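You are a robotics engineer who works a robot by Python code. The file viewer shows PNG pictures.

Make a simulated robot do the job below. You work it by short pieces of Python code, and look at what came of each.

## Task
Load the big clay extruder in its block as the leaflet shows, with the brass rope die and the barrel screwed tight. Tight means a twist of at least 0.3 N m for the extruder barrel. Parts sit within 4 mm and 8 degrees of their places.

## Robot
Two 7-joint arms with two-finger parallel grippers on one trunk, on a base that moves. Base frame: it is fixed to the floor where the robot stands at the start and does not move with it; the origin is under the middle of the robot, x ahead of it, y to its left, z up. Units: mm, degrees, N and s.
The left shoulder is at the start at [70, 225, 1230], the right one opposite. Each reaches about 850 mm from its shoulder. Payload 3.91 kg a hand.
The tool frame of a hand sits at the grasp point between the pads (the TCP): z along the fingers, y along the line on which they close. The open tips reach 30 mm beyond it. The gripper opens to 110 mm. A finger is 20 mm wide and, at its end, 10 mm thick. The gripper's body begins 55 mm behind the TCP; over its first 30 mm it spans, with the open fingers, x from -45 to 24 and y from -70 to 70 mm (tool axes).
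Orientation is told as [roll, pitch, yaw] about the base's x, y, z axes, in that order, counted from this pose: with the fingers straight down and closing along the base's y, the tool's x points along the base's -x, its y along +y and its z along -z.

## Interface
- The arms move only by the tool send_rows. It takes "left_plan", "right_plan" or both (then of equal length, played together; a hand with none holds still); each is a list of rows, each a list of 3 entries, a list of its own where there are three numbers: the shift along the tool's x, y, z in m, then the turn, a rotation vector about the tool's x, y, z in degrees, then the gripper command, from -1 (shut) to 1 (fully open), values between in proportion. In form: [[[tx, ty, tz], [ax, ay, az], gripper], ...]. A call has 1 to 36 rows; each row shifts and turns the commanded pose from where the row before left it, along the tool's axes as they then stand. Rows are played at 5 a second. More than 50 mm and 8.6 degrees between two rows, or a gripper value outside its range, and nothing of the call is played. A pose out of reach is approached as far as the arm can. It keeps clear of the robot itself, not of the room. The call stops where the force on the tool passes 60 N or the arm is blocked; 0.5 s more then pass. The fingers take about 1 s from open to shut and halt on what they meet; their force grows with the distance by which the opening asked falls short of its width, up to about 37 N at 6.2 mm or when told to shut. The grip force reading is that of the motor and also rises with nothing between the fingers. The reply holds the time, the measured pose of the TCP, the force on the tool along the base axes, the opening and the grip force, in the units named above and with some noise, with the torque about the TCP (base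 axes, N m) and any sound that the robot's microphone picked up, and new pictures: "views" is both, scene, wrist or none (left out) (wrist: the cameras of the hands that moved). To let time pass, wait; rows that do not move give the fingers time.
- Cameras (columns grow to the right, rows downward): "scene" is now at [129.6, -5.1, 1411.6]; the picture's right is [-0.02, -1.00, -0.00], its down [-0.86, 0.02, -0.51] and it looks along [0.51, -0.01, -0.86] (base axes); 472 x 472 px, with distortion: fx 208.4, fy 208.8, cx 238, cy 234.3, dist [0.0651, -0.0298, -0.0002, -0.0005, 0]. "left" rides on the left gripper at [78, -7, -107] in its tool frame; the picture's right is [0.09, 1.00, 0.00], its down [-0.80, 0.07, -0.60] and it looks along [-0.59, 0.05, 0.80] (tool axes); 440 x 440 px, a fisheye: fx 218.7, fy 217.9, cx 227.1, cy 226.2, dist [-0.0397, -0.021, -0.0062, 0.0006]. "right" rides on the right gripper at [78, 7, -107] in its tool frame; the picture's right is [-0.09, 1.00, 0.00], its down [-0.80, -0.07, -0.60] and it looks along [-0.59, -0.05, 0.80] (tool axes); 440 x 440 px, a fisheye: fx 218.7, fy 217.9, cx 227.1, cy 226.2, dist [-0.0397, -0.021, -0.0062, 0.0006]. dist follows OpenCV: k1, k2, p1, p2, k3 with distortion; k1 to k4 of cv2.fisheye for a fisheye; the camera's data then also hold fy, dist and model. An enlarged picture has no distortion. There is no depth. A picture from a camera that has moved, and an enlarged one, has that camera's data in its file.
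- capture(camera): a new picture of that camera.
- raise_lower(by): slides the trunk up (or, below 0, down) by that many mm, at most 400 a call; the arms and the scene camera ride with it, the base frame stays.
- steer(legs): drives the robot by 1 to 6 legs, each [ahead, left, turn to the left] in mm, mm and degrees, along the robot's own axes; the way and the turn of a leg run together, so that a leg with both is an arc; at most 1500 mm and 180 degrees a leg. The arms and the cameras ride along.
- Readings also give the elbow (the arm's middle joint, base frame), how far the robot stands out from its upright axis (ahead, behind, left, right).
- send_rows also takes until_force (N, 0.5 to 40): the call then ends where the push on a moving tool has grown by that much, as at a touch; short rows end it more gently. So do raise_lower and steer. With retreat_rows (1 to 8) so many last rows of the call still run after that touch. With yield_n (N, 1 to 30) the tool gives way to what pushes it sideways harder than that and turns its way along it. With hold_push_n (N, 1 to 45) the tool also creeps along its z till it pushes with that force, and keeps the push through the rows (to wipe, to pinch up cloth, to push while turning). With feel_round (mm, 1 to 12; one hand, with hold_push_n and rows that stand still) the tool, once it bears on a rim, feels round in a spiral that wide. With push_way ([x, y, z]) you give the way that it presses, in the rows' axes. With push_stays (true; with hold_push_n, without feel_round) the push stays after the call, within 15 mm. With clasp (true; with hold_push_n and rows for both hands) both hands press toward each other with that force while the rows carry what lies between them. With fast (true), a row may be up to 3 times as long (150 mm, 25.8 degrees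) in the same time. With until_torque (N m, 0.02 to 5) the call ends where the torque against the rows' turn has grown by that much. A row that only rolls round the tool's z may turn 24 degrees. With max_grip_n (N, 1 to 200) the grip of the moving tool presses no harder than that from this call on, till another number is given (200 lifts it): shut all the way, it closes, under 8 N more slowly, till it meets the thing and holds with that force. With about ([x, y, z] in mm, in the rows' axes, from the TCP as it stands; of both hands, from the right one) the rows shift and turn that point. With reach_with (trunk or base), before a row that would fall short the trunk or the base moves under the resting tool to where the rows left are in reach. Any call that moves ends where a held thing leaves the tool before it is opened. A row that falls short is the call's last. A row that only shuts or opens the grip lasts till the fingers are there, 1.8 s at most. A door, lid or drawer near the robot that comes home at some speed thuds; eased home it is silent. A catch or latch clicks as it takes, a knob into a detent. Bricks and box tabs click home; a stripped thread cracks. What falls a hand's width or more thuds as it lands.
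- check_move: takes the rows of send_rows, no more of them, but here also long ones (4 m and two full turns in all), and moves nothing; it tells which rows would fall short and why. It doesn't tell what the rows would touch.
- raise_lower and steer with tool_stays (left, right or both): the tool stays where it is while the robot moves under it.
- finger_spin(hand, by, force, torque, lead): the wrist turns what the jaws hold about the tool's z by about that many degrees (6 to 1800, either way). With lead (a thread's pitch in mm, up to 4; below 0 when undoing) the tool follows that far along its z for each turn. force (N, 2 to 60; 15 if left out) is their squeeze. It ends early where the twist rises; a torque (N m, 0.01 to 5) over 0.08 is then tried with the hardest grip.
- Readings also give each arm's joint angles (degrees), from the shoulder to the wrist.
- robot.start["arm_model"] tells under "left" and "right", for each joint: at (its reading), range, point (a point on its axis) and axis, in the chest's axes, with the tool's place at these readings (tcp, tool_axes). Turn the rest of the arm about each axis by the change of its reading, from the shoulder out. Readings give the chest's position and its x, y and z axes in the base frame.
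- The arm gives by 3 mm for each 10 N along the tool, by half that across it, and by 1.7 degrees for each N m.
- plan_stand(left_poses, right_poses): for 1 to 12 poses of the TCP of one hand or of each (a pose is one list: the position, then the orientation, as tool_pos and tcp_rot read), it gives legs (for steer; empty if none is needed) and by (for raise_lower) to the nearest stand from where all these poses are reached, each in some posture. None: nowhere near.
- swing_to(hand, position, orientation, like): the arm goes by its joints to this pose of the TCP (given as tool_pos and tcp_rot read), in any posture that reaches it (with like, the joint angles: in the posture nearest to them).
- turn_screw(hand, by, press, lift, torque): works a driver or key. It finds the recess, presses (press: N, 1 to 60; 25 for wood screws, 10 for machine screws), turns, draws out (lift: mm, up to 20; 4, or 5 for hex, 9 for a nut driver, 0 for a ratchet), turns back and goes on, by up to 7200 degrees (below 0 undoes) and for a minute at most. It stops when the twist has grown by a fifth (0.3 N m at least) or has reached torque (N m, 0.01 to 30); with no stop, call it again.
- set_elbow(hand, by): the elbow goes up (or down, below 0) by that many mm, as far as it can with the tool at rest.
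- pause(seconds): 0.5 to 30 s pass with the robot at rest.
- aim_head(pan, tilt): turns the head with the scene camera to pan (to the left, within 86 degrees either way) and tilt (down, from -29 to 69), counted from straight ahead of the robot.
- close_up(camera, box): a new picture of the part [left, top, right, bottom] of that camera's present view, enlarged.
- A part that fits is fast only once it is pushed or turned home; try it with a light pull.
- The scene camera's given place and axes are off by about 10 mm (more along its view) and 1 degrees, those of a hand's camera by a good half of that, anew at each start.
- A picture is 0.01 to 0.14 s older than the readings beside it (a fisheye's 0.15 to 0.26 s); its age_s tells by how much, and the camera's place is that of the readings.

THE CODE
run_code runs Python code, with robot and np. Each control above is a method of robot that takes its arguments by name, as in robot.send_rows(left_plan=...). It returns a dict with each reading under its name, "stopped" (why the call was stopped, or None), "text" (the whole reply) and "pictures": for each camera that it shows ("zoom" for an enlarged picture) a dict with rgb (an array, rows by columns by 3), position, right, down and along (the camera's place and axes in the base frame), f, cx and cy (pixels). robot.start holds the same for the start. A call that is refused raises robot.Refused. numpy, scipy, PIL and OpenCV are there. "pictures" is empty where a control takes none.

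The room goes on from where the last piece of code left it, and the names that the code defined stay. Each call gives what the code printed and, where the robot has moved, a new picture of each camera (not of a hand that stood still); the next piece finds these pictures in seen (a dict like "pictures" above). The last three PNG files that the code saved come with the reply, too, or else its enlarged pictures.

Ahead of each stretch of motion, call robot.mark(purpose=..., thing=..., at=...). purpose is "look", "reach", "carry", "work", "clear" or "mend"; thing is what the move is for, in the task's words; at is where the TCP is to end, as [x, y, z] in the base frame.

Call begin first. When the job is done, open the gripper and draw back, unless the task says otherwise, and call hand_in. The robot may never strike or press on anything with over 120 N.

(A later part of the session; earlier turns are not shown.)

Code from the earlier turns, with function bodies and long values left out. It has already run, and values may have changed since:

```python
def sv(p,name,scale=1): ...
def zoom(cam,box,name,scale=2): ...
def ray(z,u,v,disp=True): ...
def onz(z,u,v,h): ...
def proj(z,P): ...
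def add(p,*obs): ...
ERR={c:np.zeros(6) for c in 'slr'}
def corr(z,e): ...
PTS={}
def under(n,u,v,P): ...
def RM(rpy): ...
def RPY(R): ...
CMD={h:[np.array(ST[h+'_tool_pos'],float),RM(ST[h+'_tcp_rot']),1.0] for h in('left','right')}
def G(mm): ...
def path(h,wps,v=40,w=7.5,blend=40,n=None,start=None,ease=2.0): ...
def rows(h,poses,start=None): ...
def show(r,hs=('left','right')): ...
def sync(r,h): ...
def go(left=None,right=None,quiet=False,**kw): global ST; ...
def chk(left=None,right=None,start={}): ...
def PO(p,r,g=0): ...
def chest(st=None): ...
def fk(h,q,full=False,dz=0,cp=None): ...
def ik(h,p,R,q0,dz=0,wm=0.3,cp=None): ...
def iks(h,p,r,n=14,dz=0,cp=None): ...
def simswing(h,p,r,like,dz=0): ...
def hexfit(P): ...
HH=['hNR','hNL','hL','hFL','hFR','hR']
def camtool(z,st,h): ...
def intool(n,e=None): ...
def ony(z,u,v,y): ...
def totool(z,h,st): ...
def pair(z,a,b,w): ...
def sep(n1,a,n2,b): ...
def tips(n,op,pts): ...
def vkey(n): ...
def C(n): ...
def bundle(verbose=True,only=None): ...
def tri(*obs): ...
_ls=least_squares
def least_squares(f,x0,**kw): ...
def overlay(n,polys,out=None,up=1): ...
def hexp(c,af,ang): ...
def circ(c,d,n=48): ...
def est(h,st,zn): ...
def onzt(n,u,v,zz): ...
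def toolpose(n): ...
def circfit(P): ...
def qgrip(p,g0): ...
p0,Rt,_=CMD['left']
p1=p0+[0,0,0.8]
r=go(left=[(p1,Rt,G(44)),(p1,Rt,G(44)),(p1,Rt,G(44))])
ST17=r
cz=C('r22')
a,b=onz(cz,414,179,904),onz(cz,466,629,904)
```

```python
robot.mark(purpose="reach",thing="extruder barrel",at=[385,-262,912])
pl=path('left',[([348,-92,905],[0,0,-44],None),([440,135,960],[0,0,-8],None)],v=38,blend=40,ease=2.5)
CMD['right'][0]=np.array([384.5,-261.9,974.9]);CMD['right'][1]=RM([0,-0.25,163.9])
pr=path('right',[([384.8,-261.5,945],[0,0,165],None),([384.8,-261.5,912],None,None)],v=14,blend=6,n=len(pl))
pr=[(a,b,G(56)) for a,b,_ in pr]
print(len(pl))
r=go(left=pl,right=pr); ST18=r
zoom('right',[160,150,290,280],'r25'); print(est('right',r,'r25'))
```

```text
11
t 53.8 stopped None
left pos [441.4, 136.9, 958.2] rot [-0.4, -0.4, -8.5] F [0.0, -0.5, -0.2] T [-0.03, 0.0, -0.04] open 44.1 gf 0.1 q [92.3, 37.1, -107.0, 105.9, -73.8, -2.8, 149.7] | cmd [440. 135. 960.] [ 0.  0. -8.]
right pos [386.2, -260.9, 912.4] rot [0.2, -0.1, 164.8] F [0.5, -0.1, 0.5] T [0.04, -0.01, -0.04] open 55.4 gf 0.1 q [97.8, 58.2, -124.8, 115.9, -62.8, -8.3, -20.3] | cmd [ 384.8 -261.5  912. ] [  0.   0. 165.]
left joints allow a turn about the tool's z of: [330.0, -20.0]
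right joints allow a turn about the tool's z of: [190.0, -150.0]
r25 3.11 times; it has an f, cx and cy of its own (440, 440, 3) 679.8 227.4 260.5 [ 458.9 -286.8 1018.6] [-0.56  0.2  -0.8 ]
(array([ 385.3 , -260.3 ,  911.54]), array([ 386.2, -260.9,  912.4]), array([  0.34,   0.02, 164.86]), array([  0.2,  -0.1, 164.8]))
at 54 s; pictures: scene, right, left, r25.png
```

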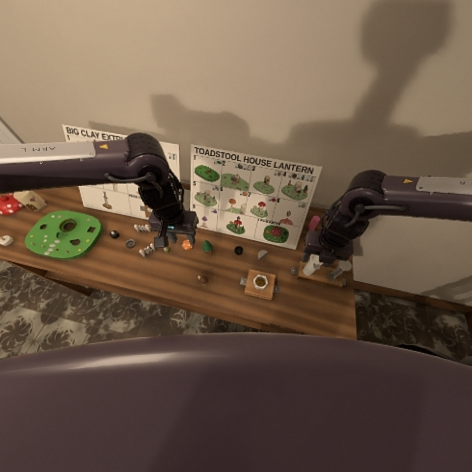

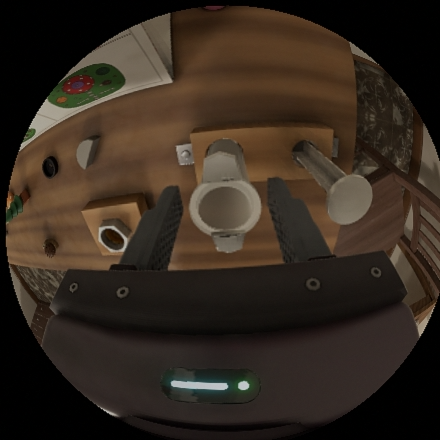

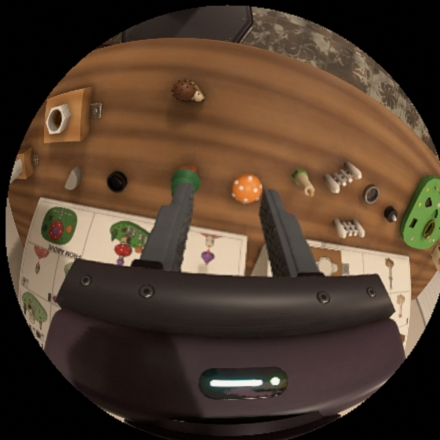

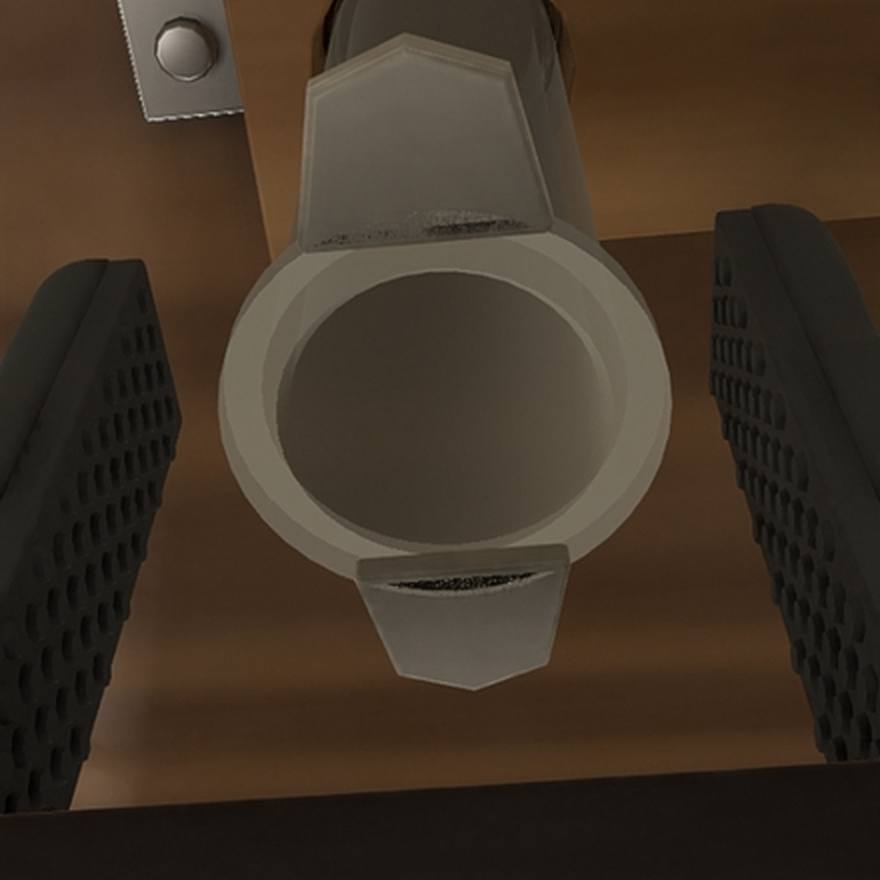

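```python
for zz in(7,8.5,10):
    print(circfit([onzt('r25',u,v,zz) for u,v in[(219,402),(672,400),(262,281),(625,275),(290,535),(612,527)]]),circfit([onzt('r25',u,v,zz) for u,v in[(277,412),(613,405),(440,271)]]))
    a,b=onzt('r25',405,47,zz),onzt('r25',474,690,zz); print(a,b,(a+b)/2,np.linalg.norm(a-b))
print(onz(C('r25'),405,47,904),onz(C('r25'),474,690,904))
```

```text
(array([2.92, 1.35, 7.  ]), np.float64(40.27), array([ 0.04, -0.03, -0.03,  0.02, -0.02,  0.02])) (array([1.74, 1.18, 7.  ]), np.float64(30.14), array([ 0., -0., -0.]))
[35.34  1.18  7.  ] [-30.84   1.21   7.  ] [2.25 1.2  7.  ] 66.18867776535635
(array([2.  , 1.27, 8.5 ]), np.float64(40.86), array([ 0.04, -0.03, -0.03,  0.02, -0.02,  0.02])) (array([0.81, 1.09, 8.5 ]), np.float64(30.57), array([ 0., -0.,  0.]))
[34.89  1.09  8.5 ] [-32.25   1.13   8.5 ] [1.32 1.11 8.5 ] 67.14545679917114
(array([ 1.09,  1.19, 10.  ]), np.float64(41.44), array([ 0.05, -0.03, -0.03,  0.02, -0.03,  0.02])) (array([-0.13,  1.  , 10.  ]), np.float64(31.01), array([0., 0., 0.]))
[34.44  1.   10.  ] [-33.66   1.04  10.  ] [ 0.39  1.02 10.  ] 68.10223583298595
[ 418.94 -270.63  904.  ] [ 354.72 -253.29  904.  ]
at 54 s; pictures: none, as the robot has not moved
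```

```python
p0,Rt,_=CMD['right']; p1=p0+Rt@np.array([0.8,1.1,0])
r=go(right=[(p1,Rt,G(48)),(p1,Rt,-1.0),(p1,Rt,-1.0)],max_grip_n=7); ST19=r
z=zoom('right',[160,150,290,280],'r26')
```

```text
t 56.4 stopped None
right pos [385.3, -262.8, 912.0] rot [-0.1, -0.3, 164.9] F [0.1, 0.4, 2.9] T [0.03, 0.0, -0.01] open 33.8 gf 5.6 q [97.8, 58.5, -124.6, 115.7, -62.7, -8.0, -20.9] | cmd [ 385.3 -262.8  912. ] [  0.   0. 165.]
right joints allow a turn about the tool's z of: [190.0, -150.0]
r26 3.11 times; it has an f, cx and cy of its own (440, 440, 3) 679.8 227.4 260.5 [ 459.6 -288.9 1019.8] [-0.56  0.21 -0.8 ]
at 56 s; pictures: scene, right, r26.png
```

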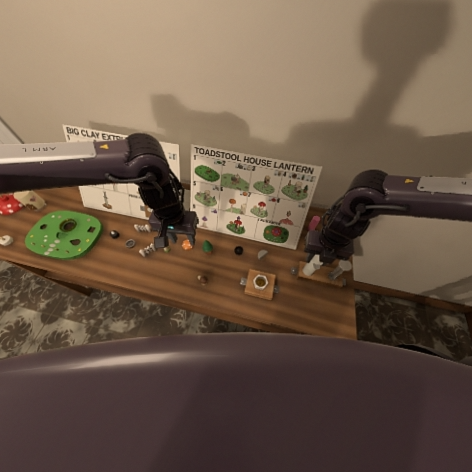

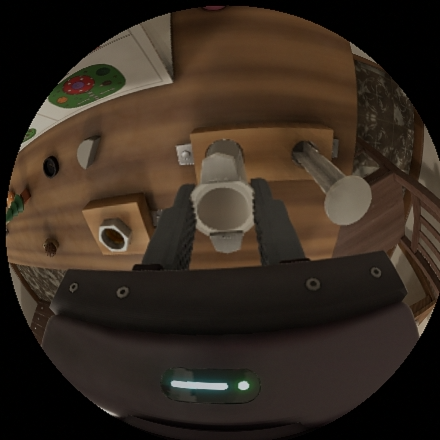

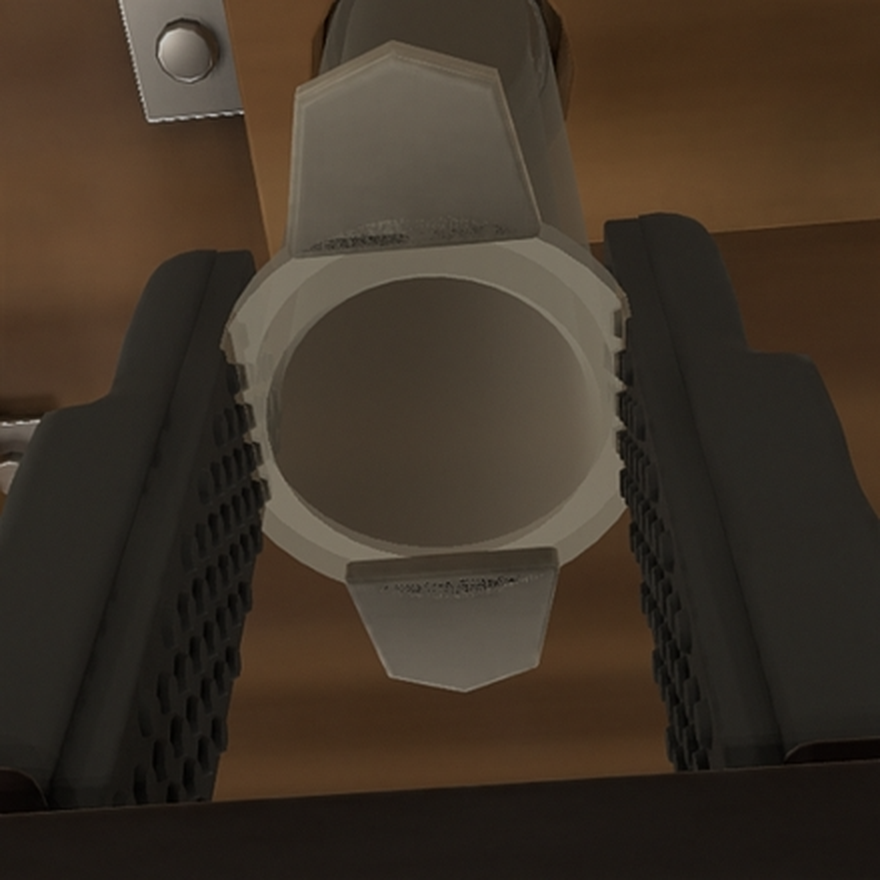

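```python
p0=CMD['right'][0].copy()
p=path('right',[(p0+[0,0,48],None,None)],v=16,ease=2)[:-1]
p+=path('right',[([378,-235,978],[0,0,195],None),([350,-108,978],[0,0,300],None),([347.3,-96.2,966],[0,0,325],None)],v=30,w=8.2,blend=20,ease=1.5,start=p[-1])
print(len(p),[round(float(x[0][2])) for x in p])
c=robot.check_move(right_plan=rows('right',p)); print(c['text'])
if 'every row' in c['text']:
    robot.mark(purpose="carry",thing="extruder barrel",at=[347,-96,948])
    r=go(right=p,max_grip_n=14); ST20=r
    zoom('left',[35,90,85,150],'l18'); zoom('right',[185,110,265,190],'r27'); zoom('scene',[232,252,288,308],'s15'); print(est('right',r,'r27'))
```

```text
26 [916, 928, 944, 956, 958, 963, 969, 975, 978, 978, 978, 978, 978, 978, 978, 978, 978, 978, 978, 978, 978, 977, 974, 971, 967, 966]
every row is in reach
t 62.7 stopped None
right pos [348.5, -96.6, 964.9] rot [-0.1, -0.1, -35.2] F [0.3, -0.8, 0.6] T [-0.01, 0.0, 0.0] open 33.2 gf 11.3 q [107.7, 27.0, -123.1, 124.0, -61.0, -0.4, -142.5] | cmd [347.3 -96.2 966. ] [  0.   0. -35.]
right joints allow a turn about the tool's z of: [320.0, -30.0]
l18 1.19 times; it has an f, cx and cy of its own (440, 440, 3) 259.9 557.3 557.3 [ 362.7  144.1 1064.5] [ 0.6  -0.04 -0.8 ]
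r27 4.55 times; it has an f, cx and cy of its own (440, 440, 3) 994.0 230.9 606.8 [ 289.4  -46.1 1072.5] [ 0.45 -0.39 -0.8 ]
s15 8.45 times; it has an f, cx and cy of its own (472, 472, 3) 1760.4 50.8 -147.0 [ 131.1   -1.3 1479. ] [ 0.5  -0.01 -0.86]
(array([349.08, -96.85, 965.52]), array([348.5, -96.6, 964.9]), array([ -0.03,  -0.01, -35.2 ]), array([ -0.1,  -0.1, -35.2]))
at 63 s; pictures: scene, right, l18.png, r27.png, s15.png
```

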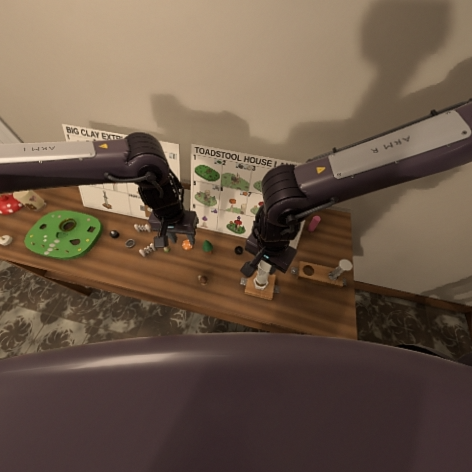

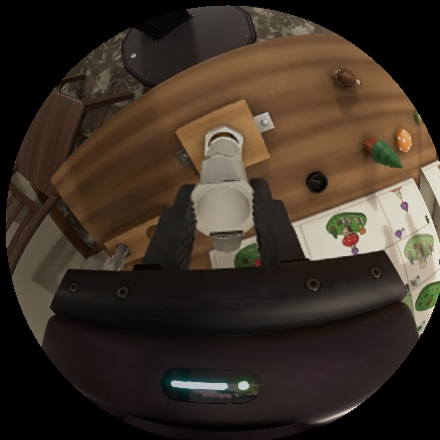

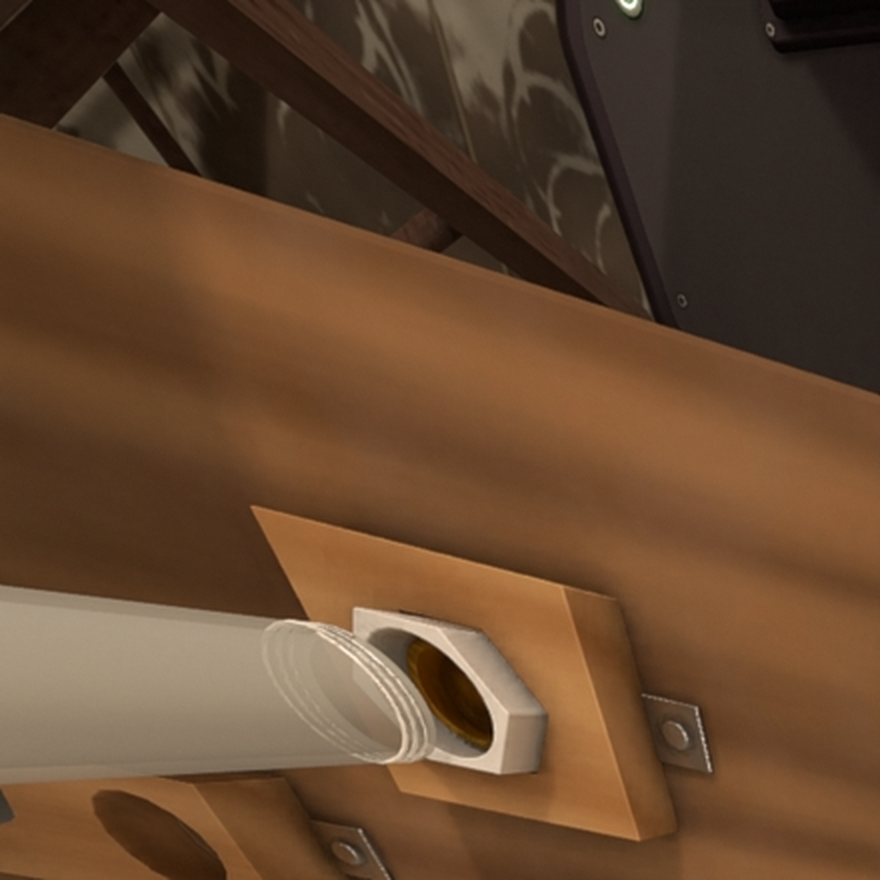

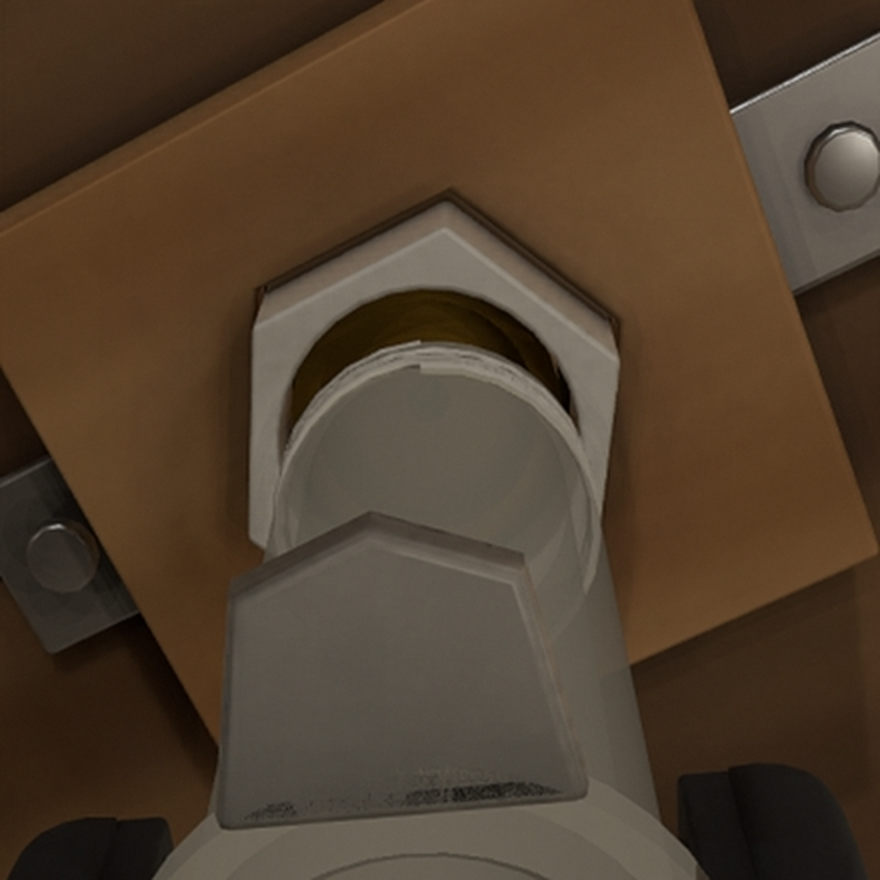

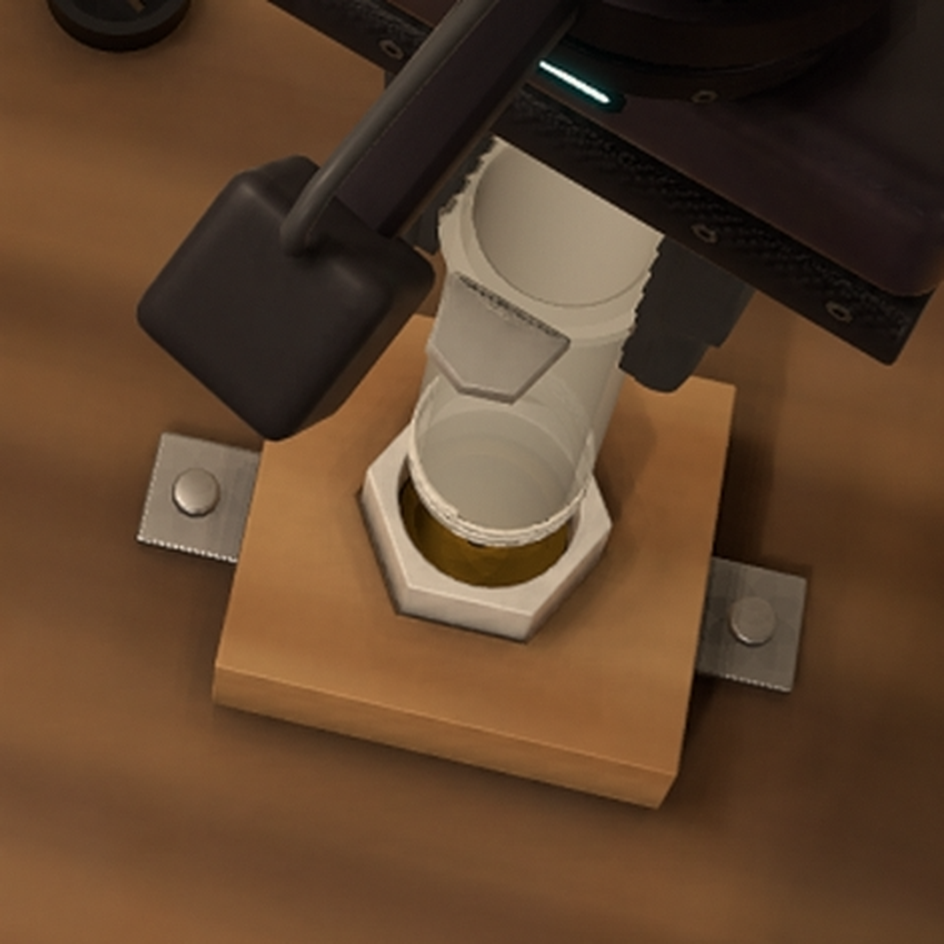

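```python
for p_,u,v in [('bNR',250,504),('bNL',564,587),('bFL',640,841),('bFR',402,791),('kNR',354,607),('kNL',443,630),('kL',509,713)]: add(p_,('l18',u,v))
for p_,u,v in [('bFL',877,551),('kNR',253,328),('kNL',444,227),('kL',619,361),('kR',249,538),('hNL',451,187)]: add(p_,('r27',u,v))
for p_,u,v in [('bNL',216,667),('bNR',677,773),('bFR',735,384),('kL',366,470),('kNL',404,590),('kNR',533,616),('kR',613,523)]: add(p_,('s15',u,v))
bundle(verbose=False); print([PTS[k] for k in('kL','kNL','kNR','kR')],(PTS['kL']+PTS['kR'])/2,hexfit([PTS[n] for n in HH]))
print(toolpose('r27')[0],ERR)
def cylfit(sil,z0,x0,rad=None):
    rs=[ray(C(n),u,v) for n,u,v in sil]
    def f(x):
        a=np.array([x[2]/100,x[3]/100,1]);a/=np.linalg.norm(a); c=np.array([x[0],x[1],z0]); out=[]
        for o,d in rs:
            n=np.cross(a,d); out.append(abs((o-c)@n)/np.linalg.norm(n)-(rad or x[4]))
        return np.r_[out,x[2]*.02,x[3]*.02,(x[4]-x0[4])*.01]
    s=_ls(f,x0); return s.x.round(2),s.fun.round(2)
sil=[('l18',0,586),('l18',270,618),('l18',0,782),('l18',340,766),('s15',428,345),('s15',417,405),('s15',626,350),('s15',603,440),('r27',218,765),('r27',267,548),('r27',659,815),('r27',606,550)]
x,res=cylfit(sil,835,[347,-96,0,0,17.2]); print(x,res)
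def endz(n,u,v,x,rad,z0):
    o,d=ray(C(n),u,v)
    for z in np.arange(z0-25,z0+25,.1):
        P=o+d*(z-o[2])/d[2]
        if np.hypot(P[0]-x[0]-x[2]*(z-z0)/100,P[1]-x[1]-x[3]*(z-z0)/100)>rad and z>z0-15: return z
print([endz(n,u,v,x,17.6,835) for n,u,v in[('r27',425,341),('s15',490,546),('l18',436,722)]])
```

```text
[array([353.63, -73.33, 820.63]), array([330.56, -79.85, 818.53]), array([ 324.2 , -103.08,  820.08]), array([ 340.78, -119.38,  821.94])] [347.2  -96.35 821.29] (array([347.2, -96.3, 805.3]), 'AF', np.float64(43.5), 'corner ang', np.float64(14.6))
[349.3  -96.41 965.51] {'s': array([10.73,  0.75, -3.59,  0.81,  0.4 ,  0.16]), 'l': array([-1.69, -0.35, 11.16, -0.08,  0.51,  0.16]), 'r': array([ 1.23,  3.14, 15.06,  0.44,  0.29,  0.11])}
[348.37 -96.5   -0.12   1.38  16.88] [-0.21  0.29 -0.06  0.24  0.07 -0.06 -0.68  0.45  0.17 -0.04 -0.41  0.23
 -0.    0.03 -0.  ]
[np.float64(842.0000000000073), np.float64(841.6000000000072), np.float64(840.600000000007)]
at 63 s; pictures: none, as the robot has not moved
```

```python
p0,Rt,_=CMD['right']; p0=np.array([348.9,-96.5,965.3]); CMD['right'][0]=p0
p=[(np.array([347.8,-96.3,z]),Rt,-1.0) for z in (961,956,951,947,944.5,942.5,940.5,938.5,936.5,934.5,932.5,930.5)]
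r=go(right=p,until_force=3.5); ST21=r
zoom('left',[42,100,74,136],'l19'); zoom('right',[185,110,265,190],'r28'); print(est('right',r,'r28'))
```

```text
t 65.1 stopped stopped in row 9 (right hand): the force on the tool changed by as much as was asked; the commanded pose now lies on the row's line, as far along as the tool got
right pos [347.8, -96.1, 940.0] rot [-0.4, 0.1, -35.2] F [-0.5, -1.0, -1.0] T [-0.1, 0.0, 0.0] open 33.2 gf 11.0 q [104.1, 25.4, -124.8, 121.6, -59.3, -3.2, -143.5] | cmd [347.8 -96.1 940. ] [ -0.4   0.1 -35.2]
right joints allow a turn about the tool's z of: [320.0, -30.0]
stopped in row 9 (right hand): the force on the tool changed by as much as was asked; the commanded pose now lies on the row's line, as far along as the tool got
l19 1.28 times; it has an f, cx and cy of its own (440, 440, 3) 280.8 602.0 602.0 [ 362.9  144.  1064.3] [ 0.6  -0.04 -0.8 ]
r28 4.55 times; it has an f, cx and cy of its own (440, 440, 3) 994.0 230.9 606.8 [ 289.6  -44.4 1047.1] [ 0.45 -0.39 -0.8 ]
(array([348.88, -95.47, 940.05]), array([347.8, -96.1, 940. ]), array([ -0.26,   0.06, -35.25]), array([ -0.4,   0.1, -35.2]))
at 65 s; pictures: scene, right, l19.png, r28.png
```

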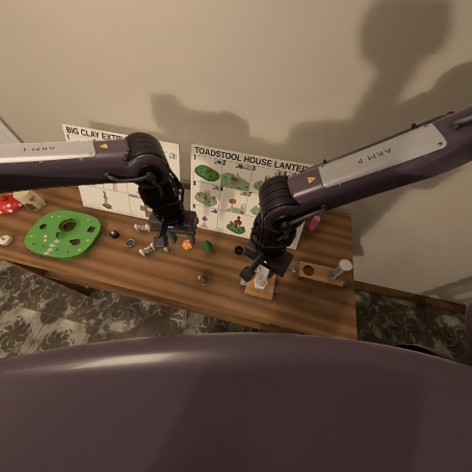

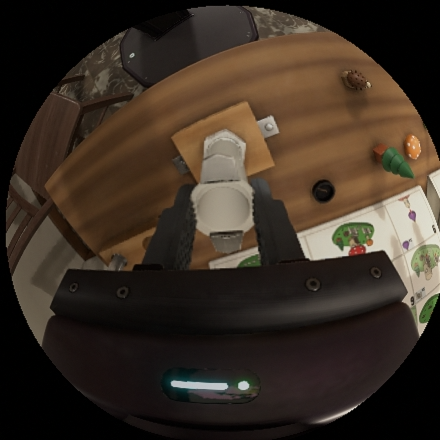

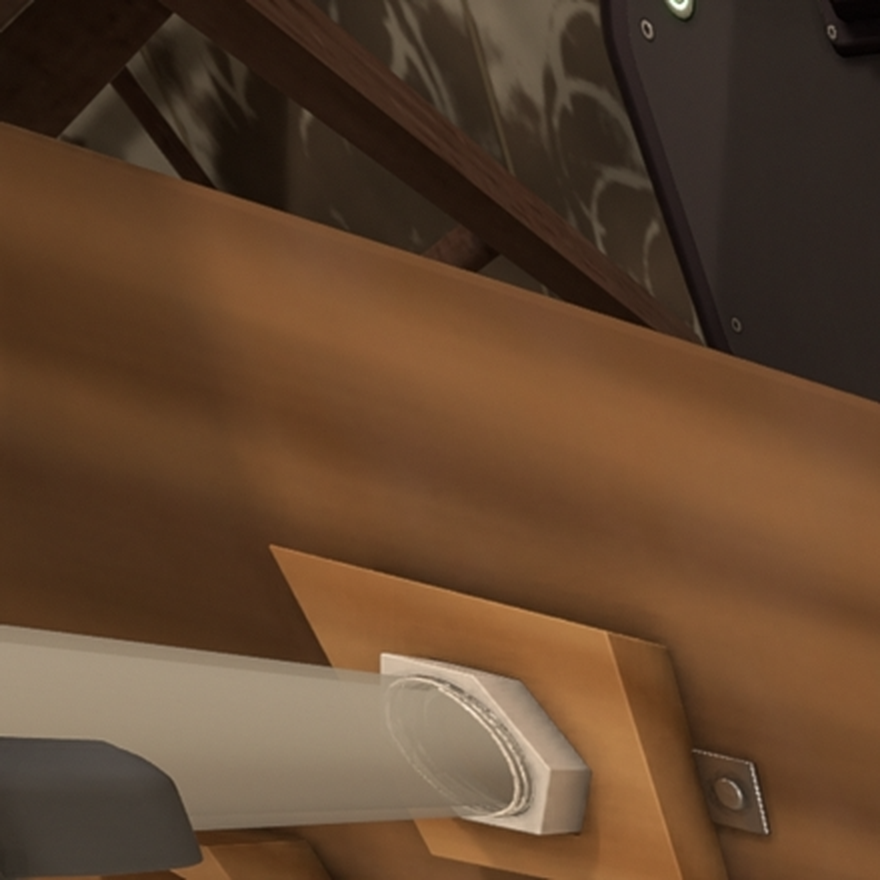

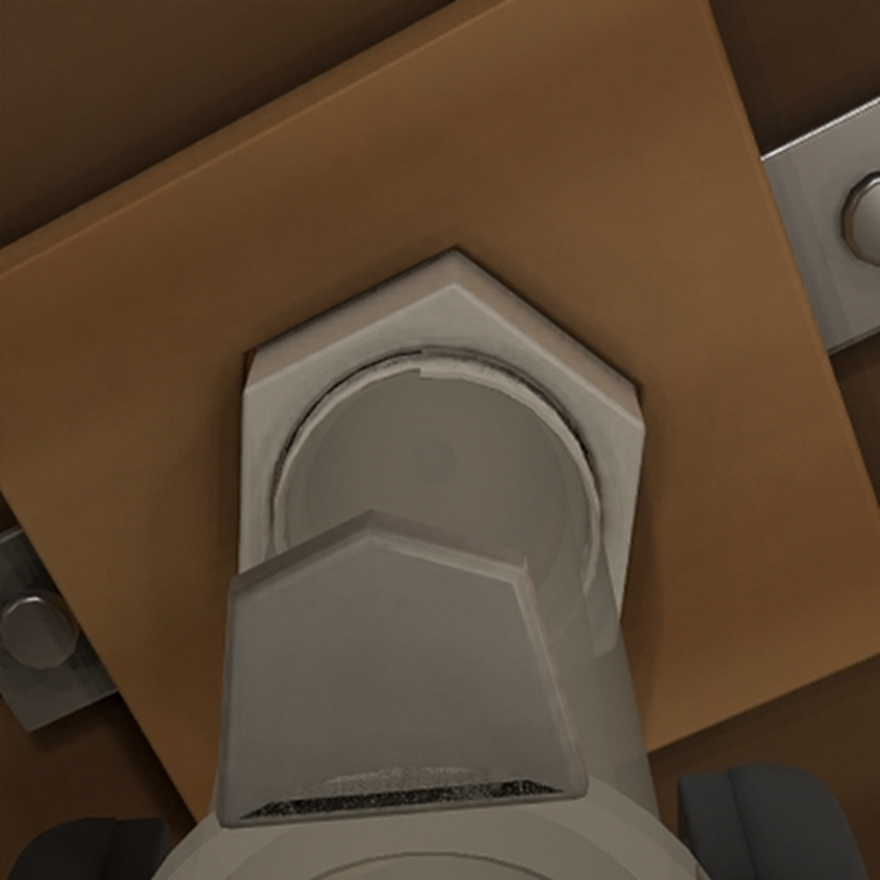

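```python
robot.mark(purpose="work",thing="extruder barrel",at=[347,-96,934])
Rt=CMD['right'][1]; sh=Rt.T@np.array([-0.5,-0.5,0])/1000
rw=[[[float(x) for x in sh],[0,0,6],-1.0]]+[[[0,0,0],[0,0,12],-1.0]]+[[[0,0,0],[0,0,18],-1.0]]*15+[[[0,0,0],[0,0,12],-1.0]]
r=robot.send_rows(right_plan=rw,hold_push_n=4,until_torque=0.25); ST=r; sync(r,'right'); show(r,['right']); ST22=r
zoom('left',[42,100,74,136],'l20'); zoom('right',[185,110,265,190],'r29'); print(est('right',r,'r29'))
```

```text
t 69.6 stopped None
right pos [348.5, -96.6, 937.8] rot [-0.2, 0.1, 24.7] F [0.1, -0.4, 1.9] T [-0.03, 0.09, 0.0] open 33.2 gf 10.3 q [75.4, 34.6, -93.9, 118.2, -85.0, -16.7, 148.7] | cmd [348.5 -96.6 937.8] [-0.2  0.1 24.7]
right joints allow a turn about the tool's z of: [20.0, -330.0]
l20 1.28 times; it has an f, cx and cy of its own (440, 440, 3) 280.8 602.0 602.0 [ 362.5  144.  1064.6] [ 0.6  -0.04 -0.8 ]
r29 4.55 times; it has an f, cx and cy of its own (440, 440, 3) 994.0 230.9 606.8 [ 274.8 -121.9 1043.3] [ 0.56  0.2  -0.81]
(array([348.37, -96.24, 936.01]), array([348.5, -96.6, 937.8]), array([-0.21,  0.23, 24.67]), array([-0.2,  0.1, 24.7]))
at 70 s; pictures: scene, right, l20.png, r29.png
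```

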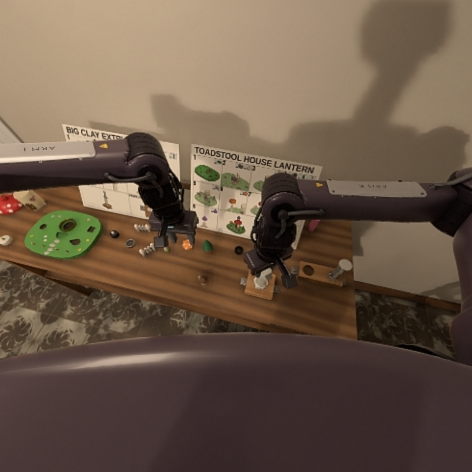

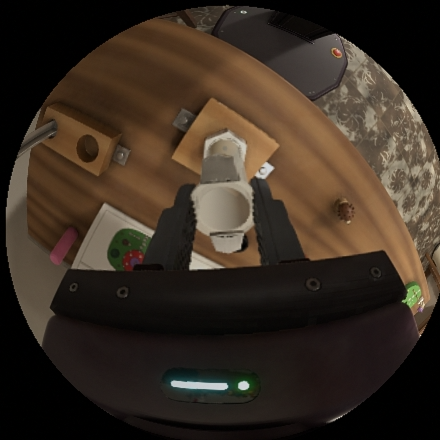

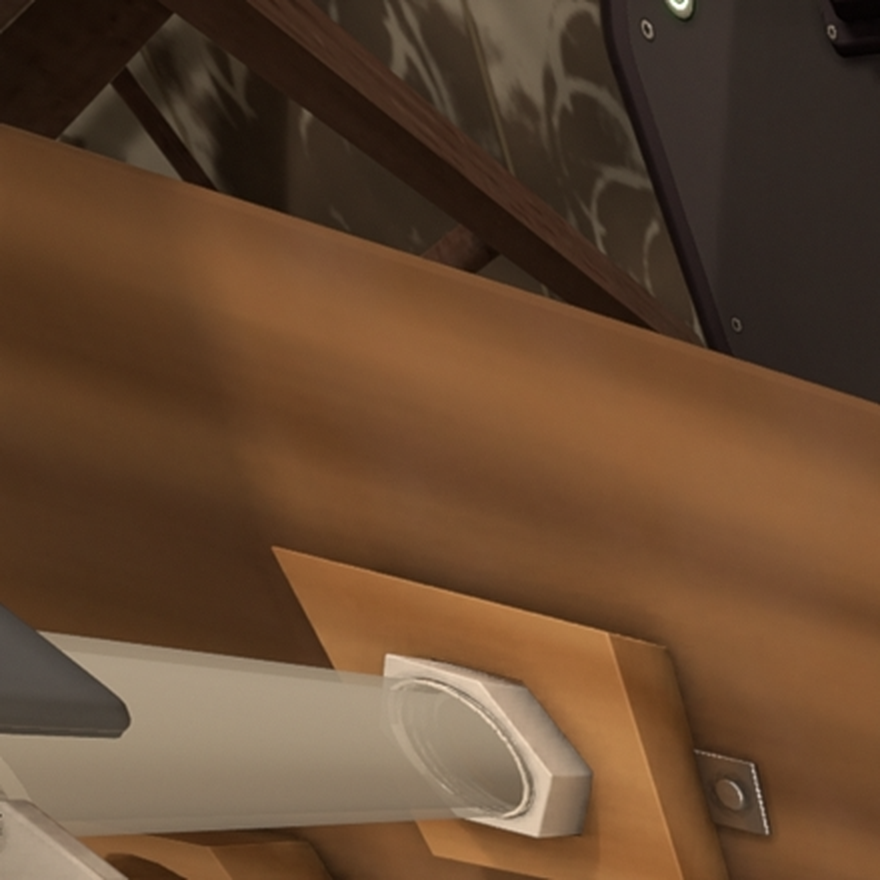

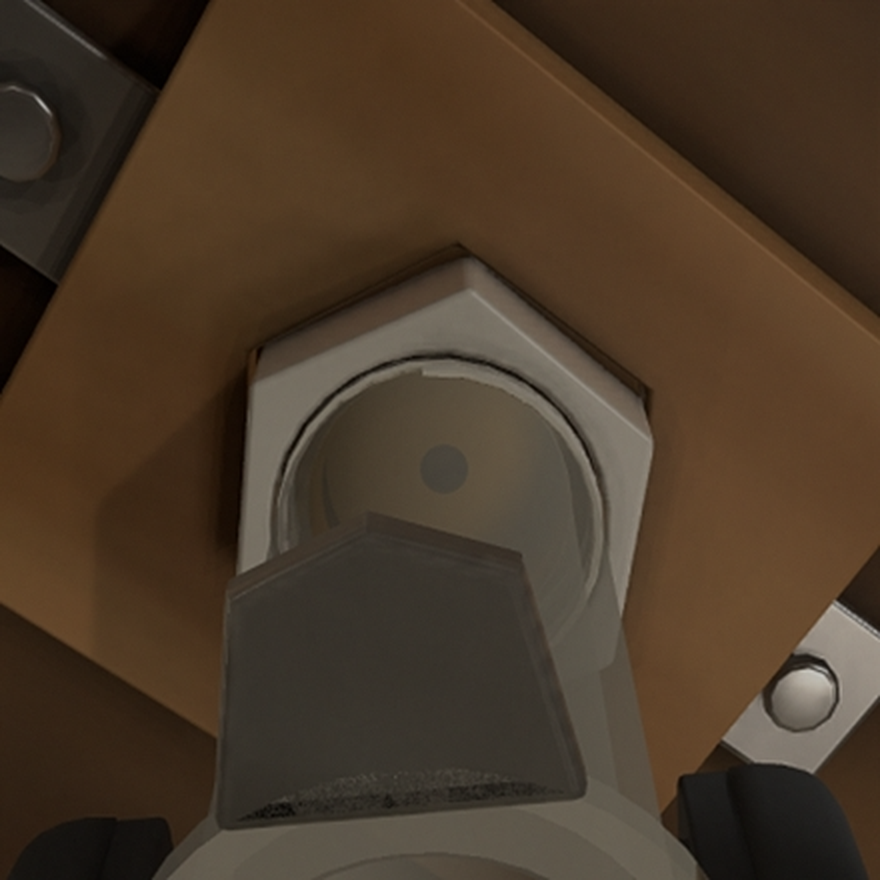

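```python
def roll(deg,g,step=22):
    n=int(np.ceil(abs(deg)/step)); w=np.ones(n+1); w[0]=w[-1]=0.5; w=w/w.sum()*deg
    return [[[0,0,0],[0,0,float(a)],g] for a in w]
def still(g,n=1): return [[[0,0,0],[0,0,0],g]]*n
def raw(h,rw,**kw):
    global ST
    r=robot.send_rows(**{h+'_plan':rw},**kw); ST=r; sync(r,h); CMD[h][2]=rw[-1][2]; show(r,[h]); return r
r=raw('right',still(G(82))+roll(-180,G(82))+still(-1.0,2),max_grip_n=14)
z=zoom('right',[160,130,290,260],'r30')
```

```text
t 77.3 stopped None
right pos [348.0, -95.4, 937.4] rot [0.1, -0.2, -155.3] F [0.1, -0.3, 1.8] T [0.0, -0.02, 0.0] open 33.2 gf 11.1 q [98.9, 28.2, -119.5, 120.7, -64.4, -5.7, -25.5] | cmd [348.  -95.4 937.4] [   0.1   -0.2 -155.3]
right joints allow a turn about the tool's z of: [200.0, -150.0]
r30 3.01 times; it has an f, cx and cy of its own (440, 440, 3) 658.5 227.6 330.2 [ 420.9  -68.8 1045. ] [-0.56 -0.2  -0.8 ]
at 77 s; pictures: scene, right, r30.png
```

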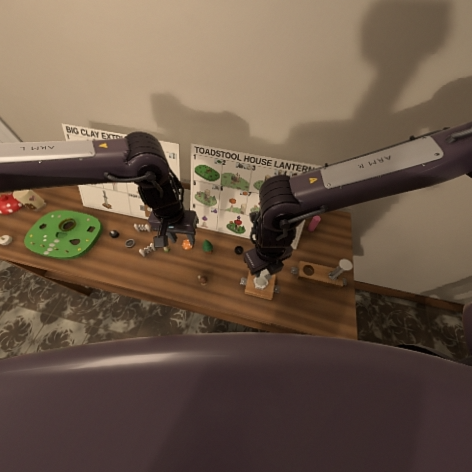

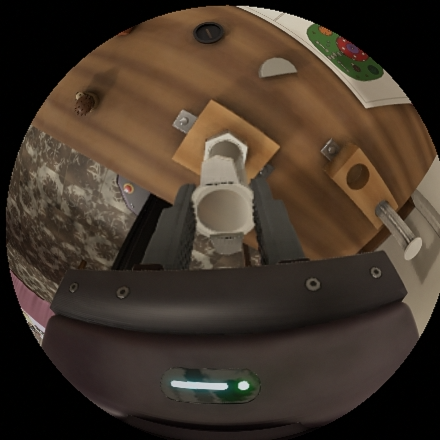

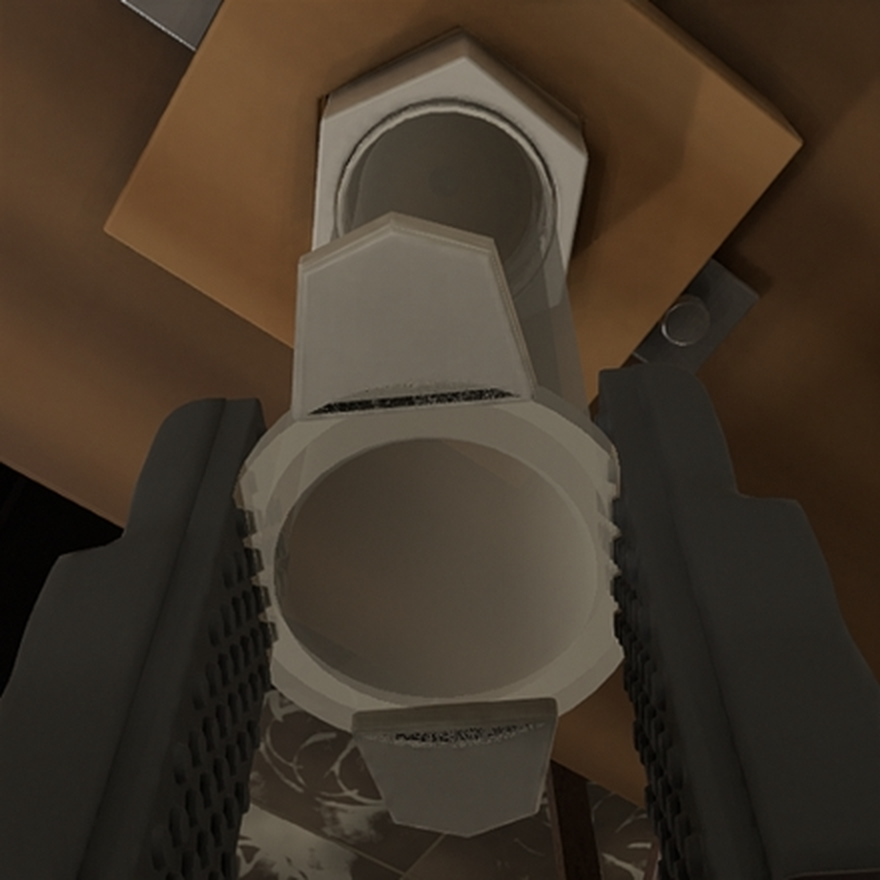

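```python
def wing(n,a,b):
    best=None
    for zz in np.arange(4,18,.25):
        A,B=onzt(n,*a,zz),onzt(n,*b,zz); e=abs(np.linalg.norm(A-B)-67.8)
        if best is None or e<best[0]: best=(e,(A+B)/2,np.degrees(np.arctan2(*(A-B)[1::-1])))
    return best[1:]
print(wing('r25',(405,47),(474,690)),wing('r26',(392,55),(466,692)),wing('r30',(392,226),(470,837)))
print(circfit([onzt('r30',u,v,9.5) for u,v in[(275,578),(598,570),(435,438)]]),circfit([onzt('r26',u,v,9.5) for u,v in[(268,418),(604,411),(432,276)]]))
print([onzt('r30',u,v,117.4) for u,v in[(318,128),(464,54),(588,155)]], onzt('r30',318,128,117.4)+onzt('r30',588,155,117.4)-onzt('r30',464,54,117.4))
```

```text
(array([0.71, 1.05, 9.5 ]), np.float64(-0.03417871608081549)) (array([ 0.03,  0.05, 10.  ]), np.float64(-0.20098352580829543)) (array([-1.16,  0.06,  9.5 ]), np.float64(-0.7439624629009113))
(array([-1.66, -0.03,  9.5 ]), np.float64(30.89), array([-0.,  0.,  0.])) (array([-0.24,  0.16,  9.5 ]), np.float64(30.92), array([-0., -0.,  0.]))
[array([ 14.64, -17.8 , 117.4 ]), array([ 23.28,   5.68, 117.4 ]), array([  6.92,  23.9 , 117.4 ])] [ -1.73   0.43 117.4 ]
at 77 s; pictures: none, as the robot has not moved
```

```python
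try:
    r=raw('right',roll(180,-1.0,16),hold_push_n=3,until_torque=0.15,about=[-1.3,0,0])
except robot.Refused as e:
    print('refused',e)
    r=raw('right',roll(180,-1.0,16),hold_push_n=3,until_torque=0.15)
z=zoom('right',[160,120,290,260],'r31'); print(est('right',r,'r31'))
```

```text
t 80.6 stopped None
right pos [345.3, -96.1, 935.9] rot [-0.2, 0.2, 24.7] F [0.5, -0.1, 0.8] T [0.01, -0.06, 0.03] open 33.2 gf 11.0 q [80.3, 34.2, -99.6, 119.1, -80.8, -14.5, 149.8] | cmd [345.3 -96.1 935.9] [-0.2  0.2 24.7]
right joints allow a turn about the tool's z of: [20.0, -330.0]
r31 2.78 times; it has an f, cx and cy of its own (440, 440, 3) 608.5 227.2 341.2 [ 272.7 -122.2 1042.3] [ 0.56  0.2  -0.8 ]
(array([346.21, -96.11, 935.07]), array([345.3, -96.1, 935.9]), array([-0.02,  0.17, 24.71]), array([-0.2,  0.2, 24.7]))
at 81 s; pictures: scene, right, r31.png
```

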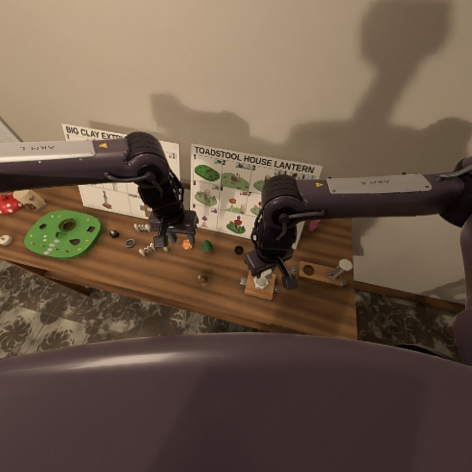

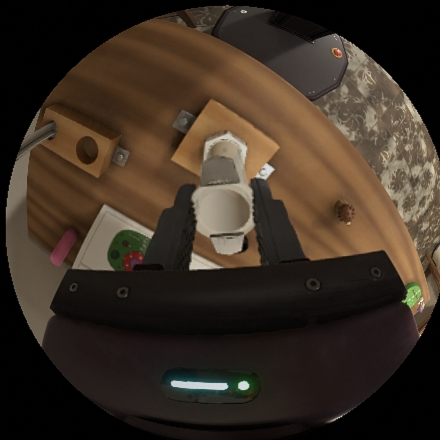

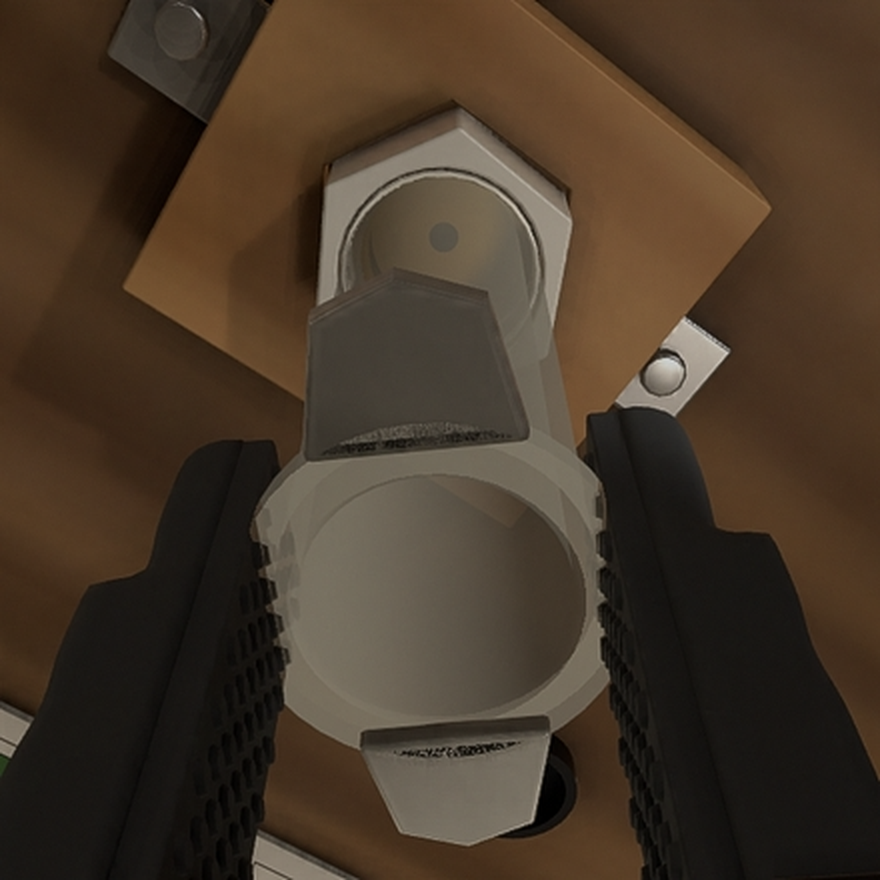

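```python
r=raw('right',still(G(82))+[[[-0.0012,0,0],[0,0,-8],G(82)]]+roll(-172,G(82))+still(-1.0,2),max_grip_n=14)
r=raw('right',roll(180,-1.0,14),hold_push_n=3,until_torque=0.15)
z=zoom('right',[160,120,290,260],'r32'); print(est('right',r,'r32'))
```

```text
t 88.7 stopped None
right pos [346.0, -96.1, 935.4] rot [0.2, -0.1, -155.2] F [-1.3, -0.3, 1.9] T [0.01, 0.05, 0.0] open 33.2 gf 11.5 q [100.5, 27.4, -121.6, 121.5, -62.5, -5.7, -24.7] | cmd [346.  -96.1 935.4] [   0.2   -0.1 -155.2]
right joints allow a turn about the tool's z of: [200.0, -150.0]
t 92.9 stopped None
right pos [347.6, -97.0, 934.1] rot [-0.2, -0.1, 24.8] F [0.3, 0.1, 1.5] T [-0.06, -0.06, 0.02] open 33.2 gf 11.0 q [81.4, 33.9, -101.0, 119.3, -79.7, -14.4, 150.0] | cmd [347.6 -97.  934.1] [-0.2 -0.1 24.8]
right joints allow a turn about the tool's z of: [20.0, -330.0]
r32 2.78 times; it has an f, cx and cy of its own (440, 440, 3) 608.5 227.2 341.2 [ 273.4 -121.9 1040.5] [ 0.56  0.2  -0.8 ]
(array([347.42, -95.76, 933.64]), array([347.6, -97. , 934.1]), array([-0.14, -0.09, 24.76]), array([-0.2, -0.1, 24.8]))
at 93 s; pictures: scene, r32.png
```

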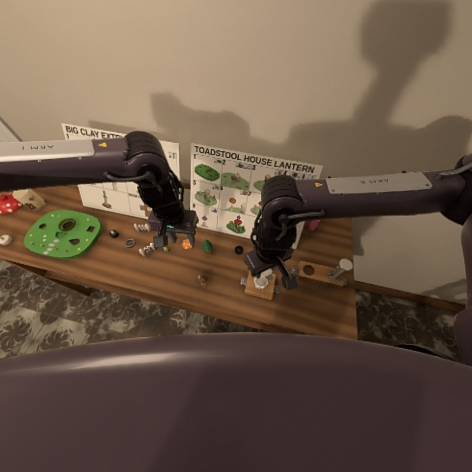

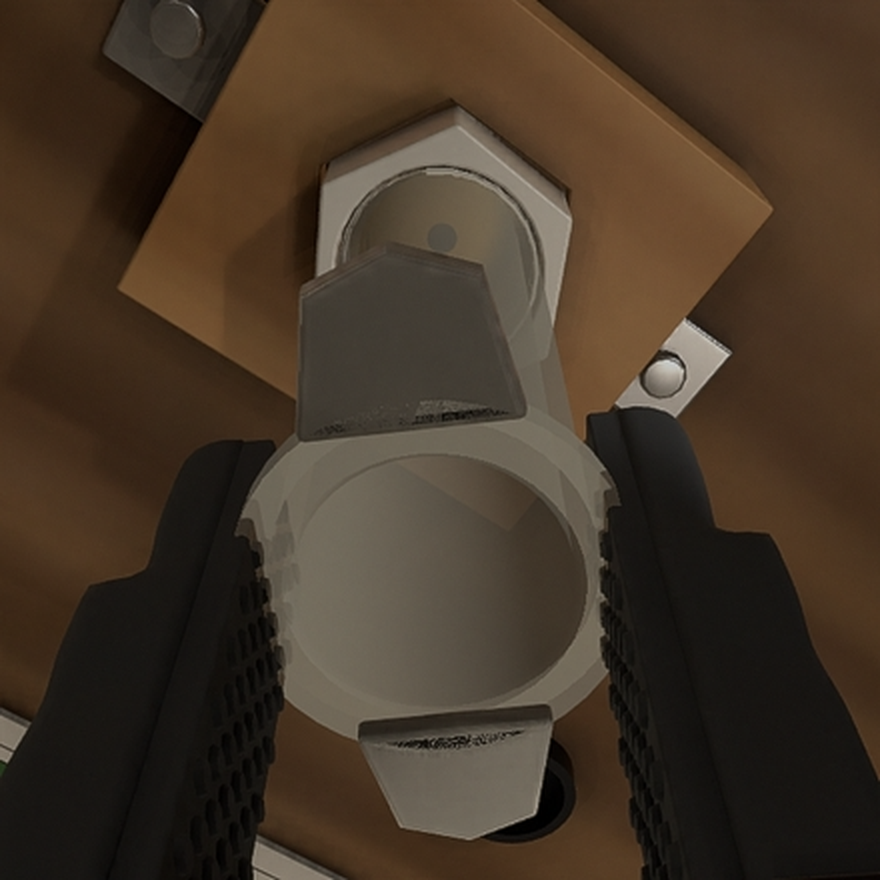

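```python
r=raw('right',still(G(82))+roll(-180,G(82))+still(-1.0,2),max_grip_n=20)
r=raw('right',roll(180,-1.0,9),hold_push_n=3,until_torque=0.15)
z=zoom('right',[160,120,290,260],'r33'); print(est('right',r,'r33'))
```

```text
t 98.8 stopped None
right pos [346.4, -96.2, 933.5] rot [0.3, 0.0, -155.1] F [-1.1, 0.2, 0.6] T [0.01, 0.11, 0.02] open 33.0 gf 17.5 q [101.5, 26.1, -124.0, 121.1, -60.2, -5.6, -24.4] | cmd [346.4 -96.2 933.5] [   0.3    0.  -155.1]
right joints allow a turn about the tool's z of: [200.0, -150.0]
t 101.3 stopped stopped in row 10 (right hand): the torque grew by the amount asked; the commanded pose is now the measured one
right pos [347.0, -96.5, 932.3] rot [-0.1, 0.1, 133.6] F [-0.4, 0.0, 1.8] T [-0.03, 0.02, -0.11] open 33.4 gf 17.2 q [92.7, 30.6, -114.6, 120.0, -68.5, -9.6, 43.3] | cmd [347.  -96.5 932.3] [ -0.1   0.1 133.6]
right joints allow a turn about the tool's z of: [130.0, -230.0]
stopped in row 10 (right hand): the torque grew by the amount asked; the commanded pose is now the measured one
r33 2.78 times; it has an f, cx and cy of its own (440, 440, 3) 608.5 227.2 341.2 [ 394.4 -157.1 1040. ] [-0.37  0.46 -0.81]
(array([345.8 , -96.12, 932.76]), array([347. , -96.5, 932.3]), array([ -0.01,   0.18, 133.73]), array([ -0.1,   0.1, 133.6]))
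at 101 s; pictures: scene, right, r33.png
```

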